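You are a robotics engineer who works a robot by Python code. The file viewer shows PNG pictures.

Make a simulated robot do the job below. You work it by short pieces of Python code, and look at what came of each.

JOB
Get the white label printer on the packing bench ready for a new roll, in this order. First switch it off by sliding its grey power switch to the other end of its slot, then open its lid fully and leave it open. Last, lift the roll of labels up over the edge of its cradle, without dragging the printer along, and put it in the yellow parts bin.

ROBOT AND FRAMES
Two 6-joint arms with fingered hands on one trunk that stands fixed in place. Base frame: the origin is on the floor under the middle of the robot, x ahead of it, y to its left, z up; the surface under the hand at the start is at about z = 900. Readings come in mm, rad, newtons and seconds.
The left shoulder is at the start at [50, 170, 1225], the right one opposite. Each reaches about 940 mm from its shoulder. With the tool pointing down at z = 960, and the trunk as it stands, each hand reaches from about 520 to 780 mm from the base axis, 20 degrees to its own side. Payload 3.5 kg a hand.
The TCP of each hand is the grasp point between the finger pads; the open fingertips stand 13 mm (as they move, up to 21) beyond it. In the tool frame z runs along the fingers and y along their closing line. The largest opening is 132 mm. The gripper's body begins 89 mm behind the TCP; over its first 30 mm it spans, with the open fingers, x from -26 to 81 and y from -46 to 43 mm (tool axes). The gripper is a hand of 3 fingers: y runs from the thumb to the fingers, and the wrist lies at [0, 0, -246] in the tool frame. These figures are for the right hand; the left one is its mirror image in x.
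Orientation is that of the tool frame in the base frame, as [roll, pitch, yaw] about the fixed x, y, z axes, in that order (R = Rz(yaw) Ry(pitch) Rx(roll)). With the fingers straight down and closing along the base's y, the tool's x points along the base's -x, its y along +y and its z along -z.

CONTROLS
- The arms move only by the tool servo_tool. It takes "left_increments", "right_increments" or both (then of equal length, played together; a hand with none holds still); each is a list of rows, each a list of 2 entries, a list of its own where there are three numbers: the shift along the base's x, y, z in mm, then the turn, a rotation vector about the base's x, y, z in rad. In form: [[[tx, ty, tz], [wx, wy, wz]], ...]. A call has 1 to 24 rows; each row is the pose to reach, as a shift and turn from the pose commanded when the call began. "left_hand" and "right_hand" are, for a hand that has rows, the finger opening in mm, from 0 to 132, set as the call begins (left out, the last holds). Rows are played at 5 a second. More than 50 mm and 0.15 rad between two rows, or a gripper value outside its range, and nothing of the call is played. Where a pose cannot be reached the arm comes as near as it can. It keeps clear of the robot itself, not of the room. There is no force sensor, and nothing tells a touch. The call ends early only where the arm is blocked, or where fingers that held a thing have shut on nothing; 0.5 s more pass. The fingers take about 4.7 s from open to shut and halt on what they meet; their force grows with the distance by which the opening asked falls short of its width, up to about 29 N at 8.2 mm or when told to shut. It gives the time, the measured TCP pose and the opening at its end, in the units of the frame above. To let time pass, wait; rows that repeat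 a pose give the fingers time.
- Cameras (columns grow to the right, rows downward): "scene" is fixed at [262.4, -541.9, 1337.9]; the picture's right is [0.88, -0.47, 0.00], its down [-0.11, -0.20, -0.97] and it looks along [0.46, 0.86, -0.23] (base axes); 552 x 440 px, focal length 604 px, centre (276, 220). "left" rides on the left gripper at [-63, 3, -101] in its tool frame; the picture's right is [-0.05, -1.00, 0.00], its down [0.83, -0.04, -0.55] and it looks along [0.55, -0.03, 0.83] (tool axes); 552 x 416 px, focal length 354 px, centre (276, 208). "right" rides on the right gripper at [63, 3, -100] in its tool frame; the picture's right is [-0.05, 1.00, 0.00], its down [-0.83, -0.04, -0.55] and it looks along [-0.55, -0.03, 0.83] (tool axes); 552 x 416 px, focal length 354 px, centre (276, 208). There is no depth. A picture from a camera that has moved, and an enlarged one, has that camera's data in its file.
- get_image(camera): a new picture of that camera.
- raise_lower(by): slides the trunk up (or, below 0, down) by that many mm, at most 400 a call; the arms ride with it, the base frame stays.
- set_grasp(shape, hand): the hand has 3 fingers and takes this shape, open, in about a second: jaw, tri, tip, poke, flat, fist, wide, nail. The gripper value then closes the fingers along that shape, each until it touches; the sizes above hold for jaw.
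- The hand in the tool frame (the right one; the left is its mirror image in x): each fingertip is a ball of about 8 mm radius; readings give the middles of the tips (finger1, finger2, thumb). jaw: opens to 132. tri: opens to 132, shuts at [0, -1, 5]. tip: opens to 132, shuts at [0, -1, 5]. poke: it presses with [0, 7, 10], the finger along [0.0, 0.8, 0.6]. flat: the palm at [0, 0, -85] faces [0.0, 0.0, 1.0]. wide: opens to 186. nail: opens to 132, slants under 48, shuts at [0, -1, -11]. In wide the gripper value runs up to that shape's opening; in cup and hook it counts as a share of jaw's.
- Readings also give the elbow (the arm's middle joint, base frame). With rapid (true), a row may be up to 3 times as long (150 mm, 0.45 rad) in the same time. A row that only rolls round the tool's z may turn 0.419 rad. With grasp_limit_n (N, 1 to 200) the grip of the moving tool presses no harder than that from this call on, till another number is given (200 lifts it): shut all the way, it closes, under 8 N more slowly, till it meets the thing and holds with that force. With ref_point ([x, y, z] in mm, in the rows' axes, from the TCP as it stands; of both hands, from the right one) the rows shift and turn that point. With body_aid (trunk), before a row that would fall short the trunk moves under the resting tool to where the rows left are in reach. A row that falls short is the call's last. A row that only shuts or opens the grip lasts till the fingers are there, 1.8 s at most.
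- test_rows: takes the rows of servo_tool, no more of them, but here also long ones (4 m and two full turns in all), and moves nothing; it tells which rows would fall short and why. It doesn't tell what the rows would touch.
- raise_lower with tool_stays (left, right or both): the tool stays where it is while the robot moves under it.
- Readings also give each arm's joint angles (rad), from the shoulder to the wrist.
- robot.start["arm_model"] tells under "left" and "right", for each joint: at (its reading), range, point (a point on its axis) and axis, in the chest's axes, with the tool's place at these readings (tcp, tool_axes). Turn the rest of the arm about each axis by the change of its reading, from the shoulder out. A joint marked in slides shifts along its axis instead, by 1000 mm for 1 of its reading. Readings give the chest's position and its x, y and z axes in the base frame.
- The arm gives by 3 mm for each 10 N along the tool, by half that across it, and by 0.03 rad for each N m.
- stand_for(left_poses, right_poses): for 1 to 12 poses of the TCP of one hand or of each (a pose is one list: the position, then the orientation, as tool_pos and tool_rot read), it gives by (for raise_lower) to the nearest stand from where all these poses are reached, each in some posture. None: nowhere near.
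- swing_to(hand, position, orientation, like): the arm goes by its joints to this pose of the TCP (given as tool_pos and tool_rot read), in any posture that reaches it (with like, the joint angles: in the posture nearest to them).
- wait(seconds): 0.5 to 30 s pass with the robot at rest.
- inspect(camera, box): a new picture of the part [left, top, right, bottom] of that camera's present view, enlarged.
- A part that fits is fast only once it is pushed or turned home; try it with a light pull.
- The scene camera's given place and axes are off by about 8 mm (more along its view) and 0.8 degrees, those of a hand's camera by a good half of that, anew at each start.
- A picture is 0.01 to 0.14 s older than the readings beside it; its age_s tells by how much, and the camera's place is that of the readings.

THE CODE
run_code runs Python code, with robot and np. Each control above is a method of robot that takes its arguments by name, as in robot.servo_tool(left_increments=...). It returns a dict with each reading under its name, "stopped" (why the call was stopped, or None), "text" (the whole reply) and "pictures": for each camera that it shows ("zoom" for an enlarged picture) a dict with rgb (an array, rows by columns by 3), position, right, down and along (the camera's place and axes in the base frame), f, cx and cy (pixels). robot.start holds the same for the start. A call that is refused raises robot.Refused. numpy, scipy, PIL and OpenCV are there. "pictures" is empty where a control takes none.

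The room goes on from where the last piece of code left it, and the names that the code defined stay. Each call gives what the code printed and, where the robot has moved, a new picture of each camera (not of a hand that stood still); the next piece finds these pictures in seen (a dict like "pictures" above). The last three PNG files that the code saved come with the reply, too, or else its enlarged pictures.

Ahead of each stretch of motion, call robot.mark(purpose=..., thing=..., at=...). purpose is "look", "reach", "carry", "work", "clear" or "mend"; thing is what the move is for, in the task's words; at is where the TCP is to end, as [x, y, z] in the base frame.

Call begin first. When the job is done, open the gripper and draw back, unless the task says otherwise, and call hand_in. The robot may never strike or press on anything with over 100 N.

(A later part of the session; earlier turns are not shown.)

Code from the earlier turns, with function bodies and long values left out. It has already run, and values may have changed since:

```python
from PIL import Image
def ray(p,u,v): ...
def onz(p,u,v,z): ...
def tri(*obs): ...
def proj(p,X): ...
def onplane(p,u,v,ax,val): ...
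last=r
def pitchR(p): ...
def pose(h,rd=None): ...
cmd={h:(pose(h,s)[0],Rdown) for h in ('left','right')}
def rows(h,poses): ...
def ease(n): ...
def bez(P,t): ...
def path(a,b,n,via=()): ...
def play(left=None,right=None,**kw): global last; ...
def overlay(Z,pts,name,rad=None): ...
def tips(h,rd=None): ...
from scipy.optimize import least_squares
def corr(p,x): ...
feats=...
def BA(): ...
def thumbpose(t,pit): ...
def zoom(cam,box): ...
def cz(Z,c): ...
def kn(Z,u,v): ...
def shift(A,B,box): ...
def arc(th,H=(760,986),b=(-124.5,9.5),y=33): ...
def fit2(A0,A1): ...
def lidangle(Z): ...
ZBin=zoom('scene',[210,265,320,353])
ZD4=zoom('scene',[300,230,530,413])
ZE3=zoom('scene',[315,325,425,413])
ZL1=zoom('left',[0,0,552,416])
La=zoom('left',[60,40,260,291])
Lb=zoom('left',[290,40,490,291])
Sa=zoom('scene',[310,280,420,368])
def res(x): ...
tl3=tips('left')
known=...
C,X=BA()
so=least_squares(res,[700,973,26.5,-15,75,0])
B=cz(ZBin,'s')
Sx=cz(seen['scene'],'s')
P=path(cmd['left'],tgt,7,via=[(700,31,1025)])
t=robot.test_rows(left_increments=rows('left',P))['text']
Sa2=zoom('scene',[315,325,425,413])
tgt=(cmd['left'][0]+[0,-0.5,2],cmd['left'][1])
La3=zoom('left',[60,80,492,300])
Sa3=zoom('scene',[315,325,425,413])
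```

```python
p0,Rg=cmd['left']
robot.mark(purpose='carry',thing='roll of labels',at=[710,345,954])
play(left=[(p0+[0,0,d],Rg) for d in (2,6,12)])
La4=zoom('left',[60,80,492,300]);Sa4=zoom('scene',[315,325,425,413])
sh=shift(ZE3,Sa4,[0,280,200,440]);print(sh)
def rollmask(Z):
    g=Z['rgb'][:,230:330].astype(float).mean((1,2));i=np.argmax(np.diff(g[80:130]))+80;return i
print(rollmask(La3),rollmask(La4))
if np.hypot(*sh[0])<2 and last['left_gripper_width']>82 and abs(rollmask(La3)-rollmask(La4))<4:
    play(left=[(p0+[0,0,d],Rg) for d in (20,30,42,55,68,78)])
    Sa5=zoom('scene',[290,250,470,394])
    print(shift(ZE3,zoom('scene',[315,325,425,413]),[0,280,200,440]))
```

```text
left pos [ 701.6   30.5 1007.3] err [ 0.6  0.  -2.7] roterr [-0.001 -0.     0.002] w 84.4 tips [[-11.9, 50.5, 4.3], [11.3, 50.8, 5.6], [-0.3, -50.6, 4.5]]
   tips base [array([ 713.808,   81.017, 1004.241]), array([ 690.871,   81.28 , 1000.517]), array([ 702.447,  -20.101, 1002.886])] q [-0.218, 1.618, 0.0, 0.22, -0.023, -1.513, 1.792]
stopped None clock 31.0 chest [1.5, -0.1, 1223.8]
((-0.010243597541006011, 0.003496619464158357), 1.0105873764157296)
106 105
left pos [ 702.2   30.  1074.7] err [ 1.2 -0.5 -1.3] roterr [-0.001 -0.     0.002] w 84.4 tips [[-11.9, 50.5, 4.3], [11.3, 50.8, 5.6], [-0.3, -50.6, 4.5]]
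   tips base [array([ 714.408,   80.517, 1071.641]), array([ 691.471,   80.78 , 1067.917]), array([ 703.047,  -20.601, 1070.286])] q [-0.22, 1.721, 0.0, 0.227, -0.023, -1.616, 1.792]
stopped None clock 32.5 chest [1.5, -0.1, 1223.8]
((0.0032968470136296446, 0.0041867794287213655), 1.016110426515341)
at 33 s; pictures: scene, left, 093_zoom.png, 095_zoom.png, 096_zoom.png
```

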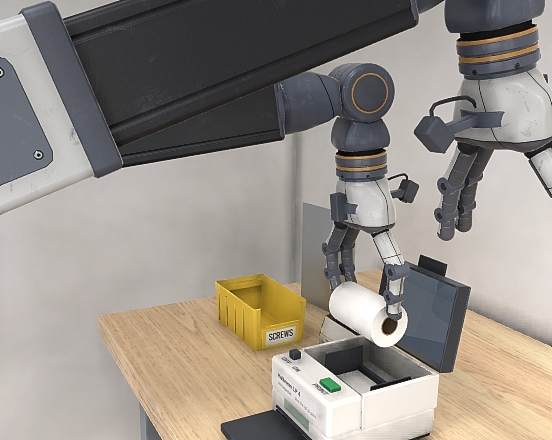

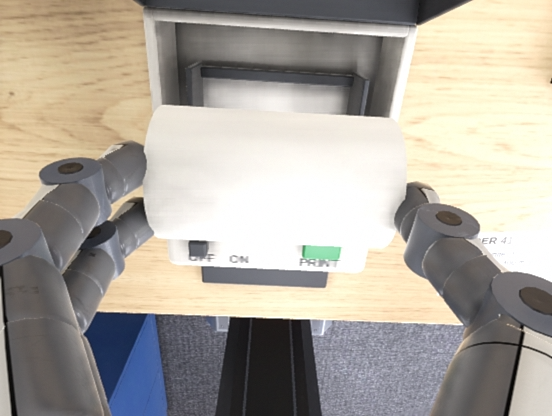

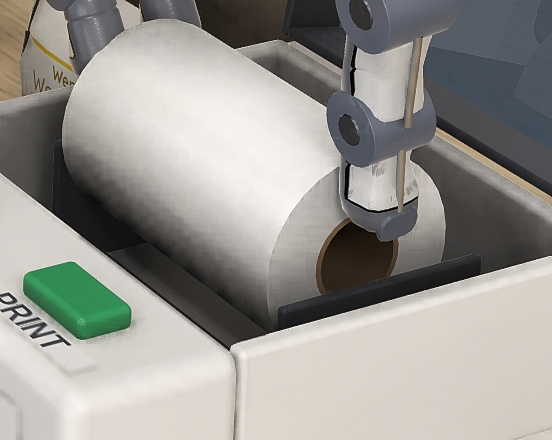

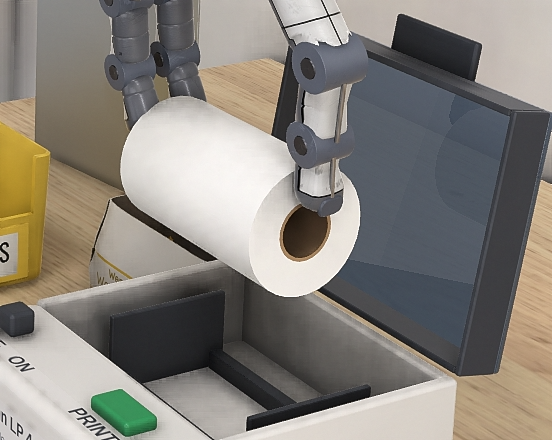

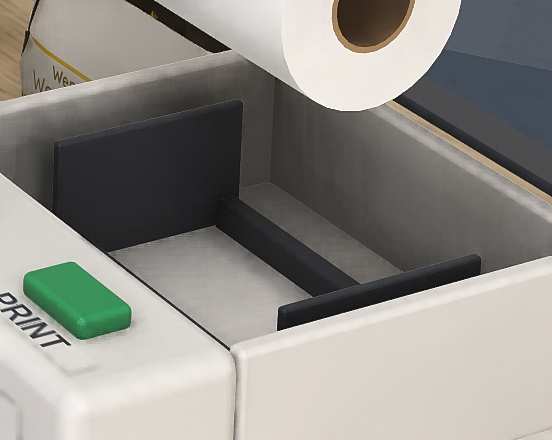

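```python
tgt=(np.array([708.5,345,1045]),Rg)
P=path(cmd['left'],tgt,13,via=[(703,110,1092),(708.5,330,1090)])
t=robot.test_rows(left_increments=rows('left',P))['text'];print(t)
assert 'every row is in reach' in t
robot.mark(purpose='carry',thing='roll of labels',at=[709,345,954])
play(left=P)
Lc=zoom('left',[0,0,552,416]);Sc=zoom('scene',[200,230,355,354])
```

```text
every row is in reach
left fingertips at the last pose, as now bent (base frame): [[722.0, 395.0, 1040.0], [698.0, 395.0, 1036.0], [710.0, 294.0, 1039.0]]
left pos [ 710.   345.9 1044.6] err [ 1.5  0.9 -0.4] roterr [-0.003 -0.     0.001] w 84.1 tips [[-11.9, 50.5, 4.3], [11.3, 50.8, 5.6], [-0.3, -50.6, 4.5]]
   tips base [array([ 722.218,  396.408, 1041.441]), array([ 699.282,  396.668, 1037.716]), array([ 710.837,  295.29 , 1040.287])] q [0.269, 1.67, 0.0, 0.239, 0.03, -1.567, 1.306]
stopped None clock 35.5 chest [1.7, 1.3, 1223.7]
at 36 s; pictures: scene, left, 100_zoom.png, 101_zoom.png
```

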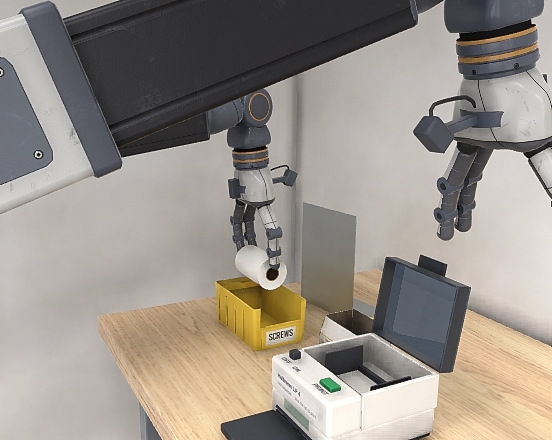

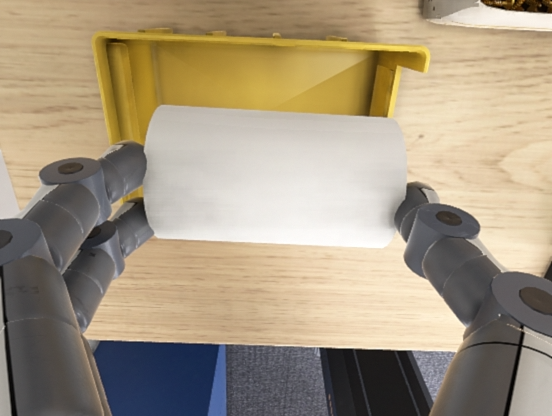

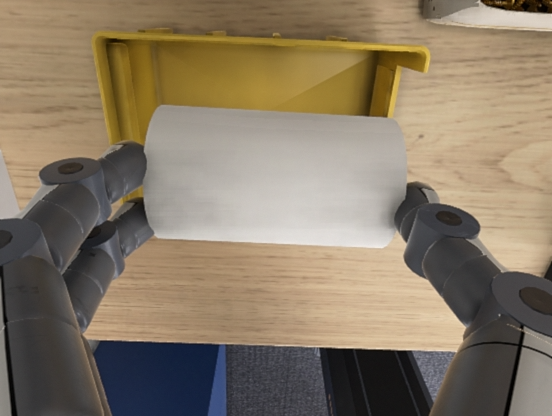

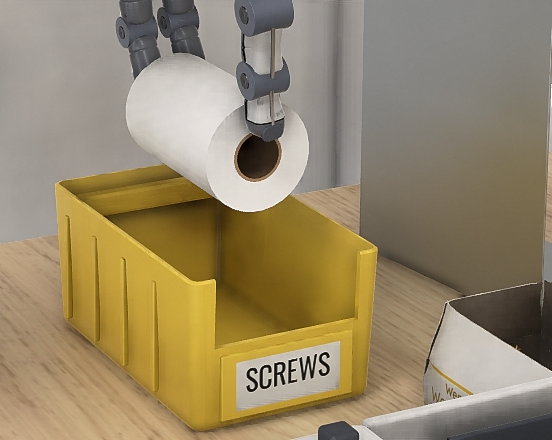

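```python
Lq=cz(Lc,'l');Sq=cz(Sc,'s');B=cz(ZBin,'s')
print('back corner',tri((Lq,93,32),(B,263,42)),'front corner',tri((Lq,431,47),(B,483,175)),'post end',tri((Lq,428,72),(B,457,181)))
print('rim in',onz(Lq,103,42,975.5),onz(Lq,423,55,975.5),onz(Lq,117,138,975.5))
print('ledge',onz(Lq,123,45,964),onz(Lq,135,135,964),tri((Lq,123,43),(B,262,73)))
print('front wall',onz(Lq,390,68,941.5),onz(Lq,397,68,941.5))
print('floor corner',tri((Lq,170,87),(B,259,222)),onz(Lq,370,92,903))
print('roll face',onplane(Sq,258,157,1,300.6),onplane(Sq,252,212,1,300.6))
g=Lc['rgb'][20:130,80:440].astype(float);g=np.clip((g-np.percentile(g,2,axis=(0,1)))*1.8,0,255).astype(np.uint8)
Image.fromarray(g).resize((1080,330),Image.LANCZOS).save('a.png')
```

```text
back corner (array([759.205, 434.105, 973.477]), [0.7, 0.7]) front corner (array([760.616, 273.52 , 974.906]), [0.8, 0.8]) post end (array([749.59 , 272.151, 975.125]), [0.6, 0.6])
rim in [755.842 428.847 975.5  ] [757.649 276.327 975.5  ] [709.406 429.634 975.5  ]
ledge [754.183 424.042 964.   ] [707.97  424.276 964.   ] (array([754.249, 424.245, 964.829]), [1.1, 1.1])
front wall [747.91  280.419 941.5  ] [748.107 276.361 941.5  ]
floor corner (array([734.777, 409.516, 917.149]), [9.1, 9.1]) [728.036 279.263 903.   ]
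roll face [ 709.711  300.6   1019.501] [706.704 300.6   992.955]
at 36 s; pictures: a.png
```

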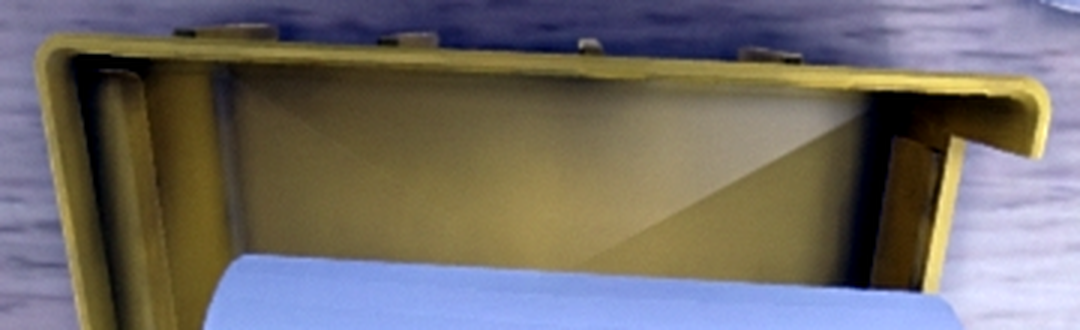

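```python
print('floor corner',tri((Lq,154,44),(B,259,222)))
tgt=(np.array([708.5,346,954.8]),Rg)
p0=cmd['left'][0]
P=[(p0+(tgt[0]-p0)*f,Rg) for f in (0.1,0.26,0.45,0.64,0.79,0.9,0.965,1)]
t=robot.test_rows(left_increments=rows('left',P))['text'];print(t)
assert 'every row is in reach' in t
robot.mark(purpose='carry',thing='roll of labels',at=[709,346,955])
play(left=P)
Ld=zoom('left',[0,0,552,416]);Sd=zoom('scene',[200,230,355,354])
print(shift(Sc,Sd,[60,300,380,440]),shift(Lc,Ld,[150,95,400,255]))
```

```text
floor corner (array([752.074, 425.886, 905.363]), [0.6, 0.6])
every row is in reach
left fingertips at the last pose, as now bent (base frame): [[722.0, 396.0, 949.0], [698.0, 396.0, 946.0], [710.0, 295.0, 949.0]]
left pos [708.  345.6 954.6] err [-0.5 -0.4 -0.2] roterr [-0.001 -0.     0.002] w 84.0 tips [[-11.9, 50.5, 4.3], [11.3, 50.8, 5.6], [-0.3, -50.6, 4.5]]
   tips base [array([720.208, 396.117, 951.541]), array([697.271, 396.38 , 947.817]), array([708.847, 294.999, 950.186])] q [0.272, 1.534, 0.0, 0.236, 0.03, -1.431, 1.3]
stopped None clock 37.6 chest [1.4, 1.3, 1223.8]
((0.001996835664272112, 0.042289182796906744), 0.9240017146286037) ((-0.2048726231372484, -0.5812505344501346), 0.2844789716243744)
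at 38 s; pictures: scene, left, 105_zoom.png, 106_zoom.png
```

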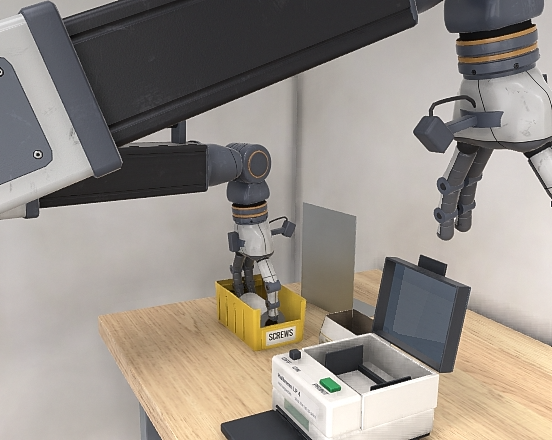

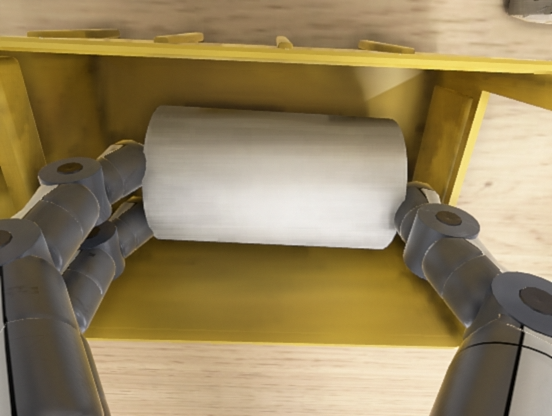

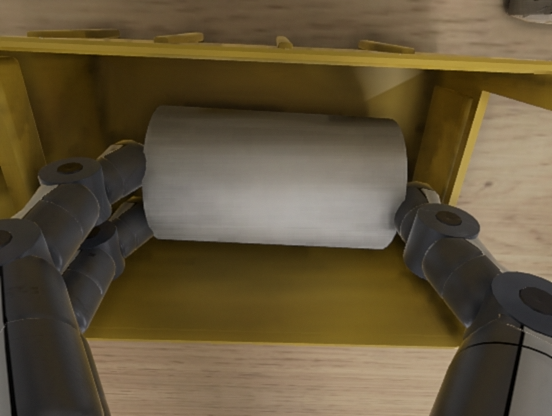

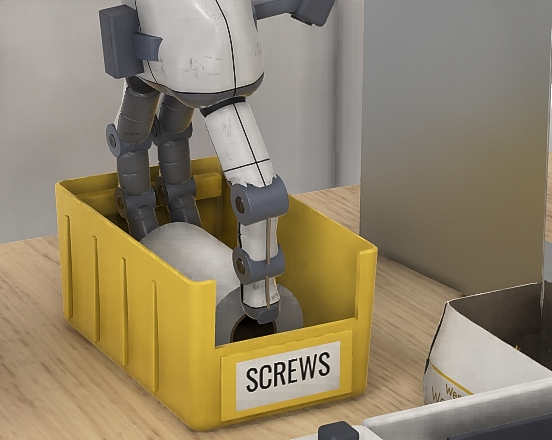

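```python
p0=cmd['left'][0]
end=np.array([680.,346,1150])
robot.mark(purpose='clear',thing='roll of labels',at=list(map(float,end)))
play(left=[(p0,Rg)],left_hand=99)
assert last['left_gripper_width']>93
play(left=[(p0+[0,0,d],Rg) for d in (5,16,32,52)])
Le=zoom('left',[0,0,552,416])
play(left=path(cmd['left'],(end,Rg),6,via=[(706,346,1080)]),left_hand=132)
Se=zoom('scene',[200,230,355,354]);ZD5=zoom('scene',[300,230,530,413]);Zf=zoom('scene',[255,340,365,428])
print(shift(Sc,Se,[60,300,380,440]),lidangle(ZD5),shift(ZD4,ZD5,[10,380,330,440]))
```

```text
left pos [709.2 346.1 953.9] err [ 0.7  0.1 -0.9] roterr [-0.001 -0.     0.002] w 96.3 tips [[-12.4, 57.1, 5.5], [11.8, 57.2, 5.9], [-0.7, -59.1, 3.7]]
   tips base [array([722.021, 403.217, 949.696]), array([697.996, 403.279, 946.762]), array([710.374, 287.   , 950.329])] q [0.272, 1.534, 0.0, 0.236, 0.03, -1.431, 1.3]
stopped None clock 38.7 chest [1.5, 1.2, 1223.7]
left pos [ 709.2  346.9 1005.8] err [ 0.7  0.9 -1. ] roterr [-0.001 -0.     0.002] w 96.3 tips [[-12.4, 57.1, 5.5], [11.8, 57.2, 5.9], [-0.7, -59.1, 3.7]]
   tips base [array([ 722.021,  404.017, 1001.596]), array([697.996, 404.079, 998.662]), array([ 710.374,  287.8  , 1002.229])] q [0.272, 1.613, 0.0, 0.236, 0.028, -1.51, 1.3]
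stopped None clock 39.9 chest [1.5, 1.2, 1223.7]
left pos [ 679.9  347.6 1148.8] err [-0.1  1.6 -1.2] roterr [-0.001 -0.     0.002] w 132.0 tips [[-11.7, 74.2, 5.3], [12.2, 73.4, 4.8], [0.4, -74.8, 4.2]]
   tips base [array([ 691.977,  421.816, 1144.712]), array([ 668.158,  420.979, 1142.705]), array([ 680.057,  272.798, 1144.625])] q [0.284, 1.838, 0.0, 0.23, 0.03, -1.735, 1.297]
stopped None clock 41.6 chest [1.5, 1.2, 1223.7]
((0.02087567778485777, 0.025942428776417614), 0.9315444764163759) [102.9  102.55 102.45 102.15] ((-0.34004672026469507, 0.39030269757441616), 0.6667905255158743)
at 42 s; pictures: scene, left, 112_zoom.png, 113_zoom.png, 114_zoom.png
```

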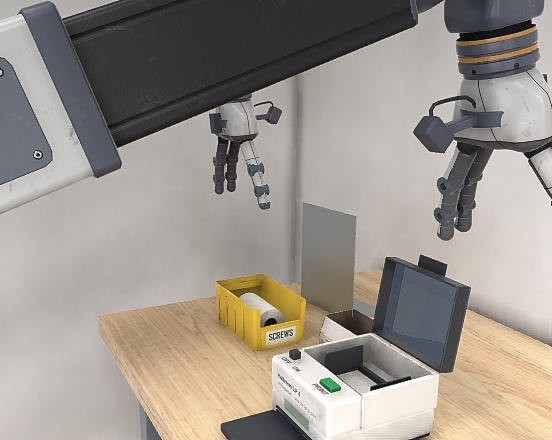

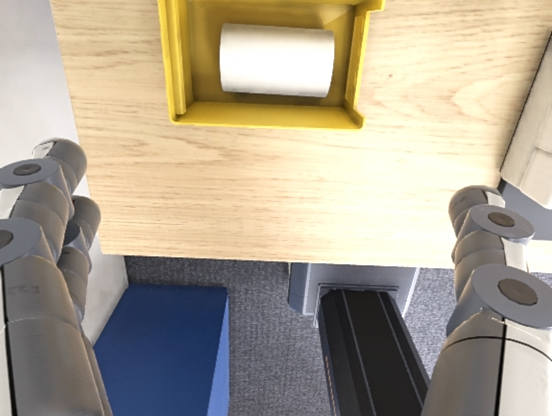

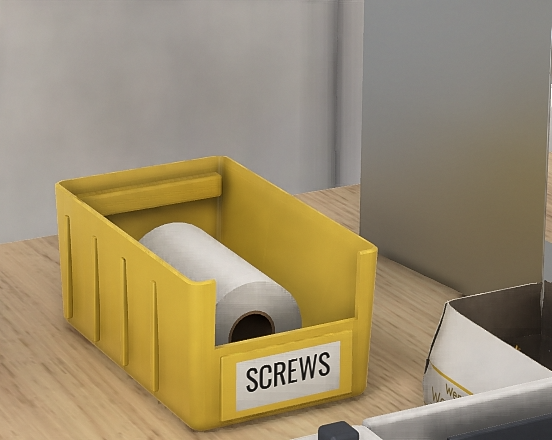

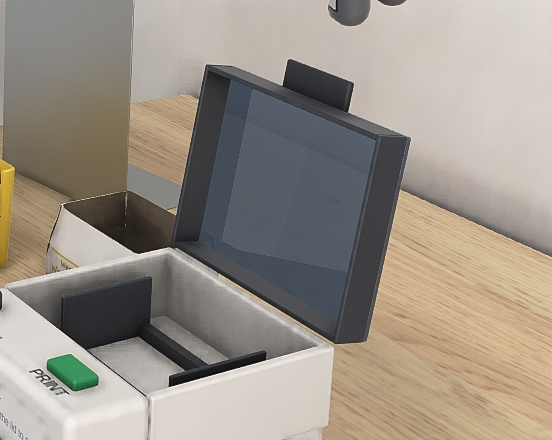

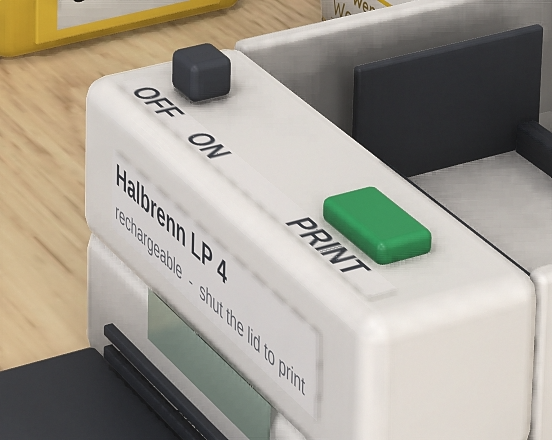

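Request:
hand_in()

```text
Handed in.
```

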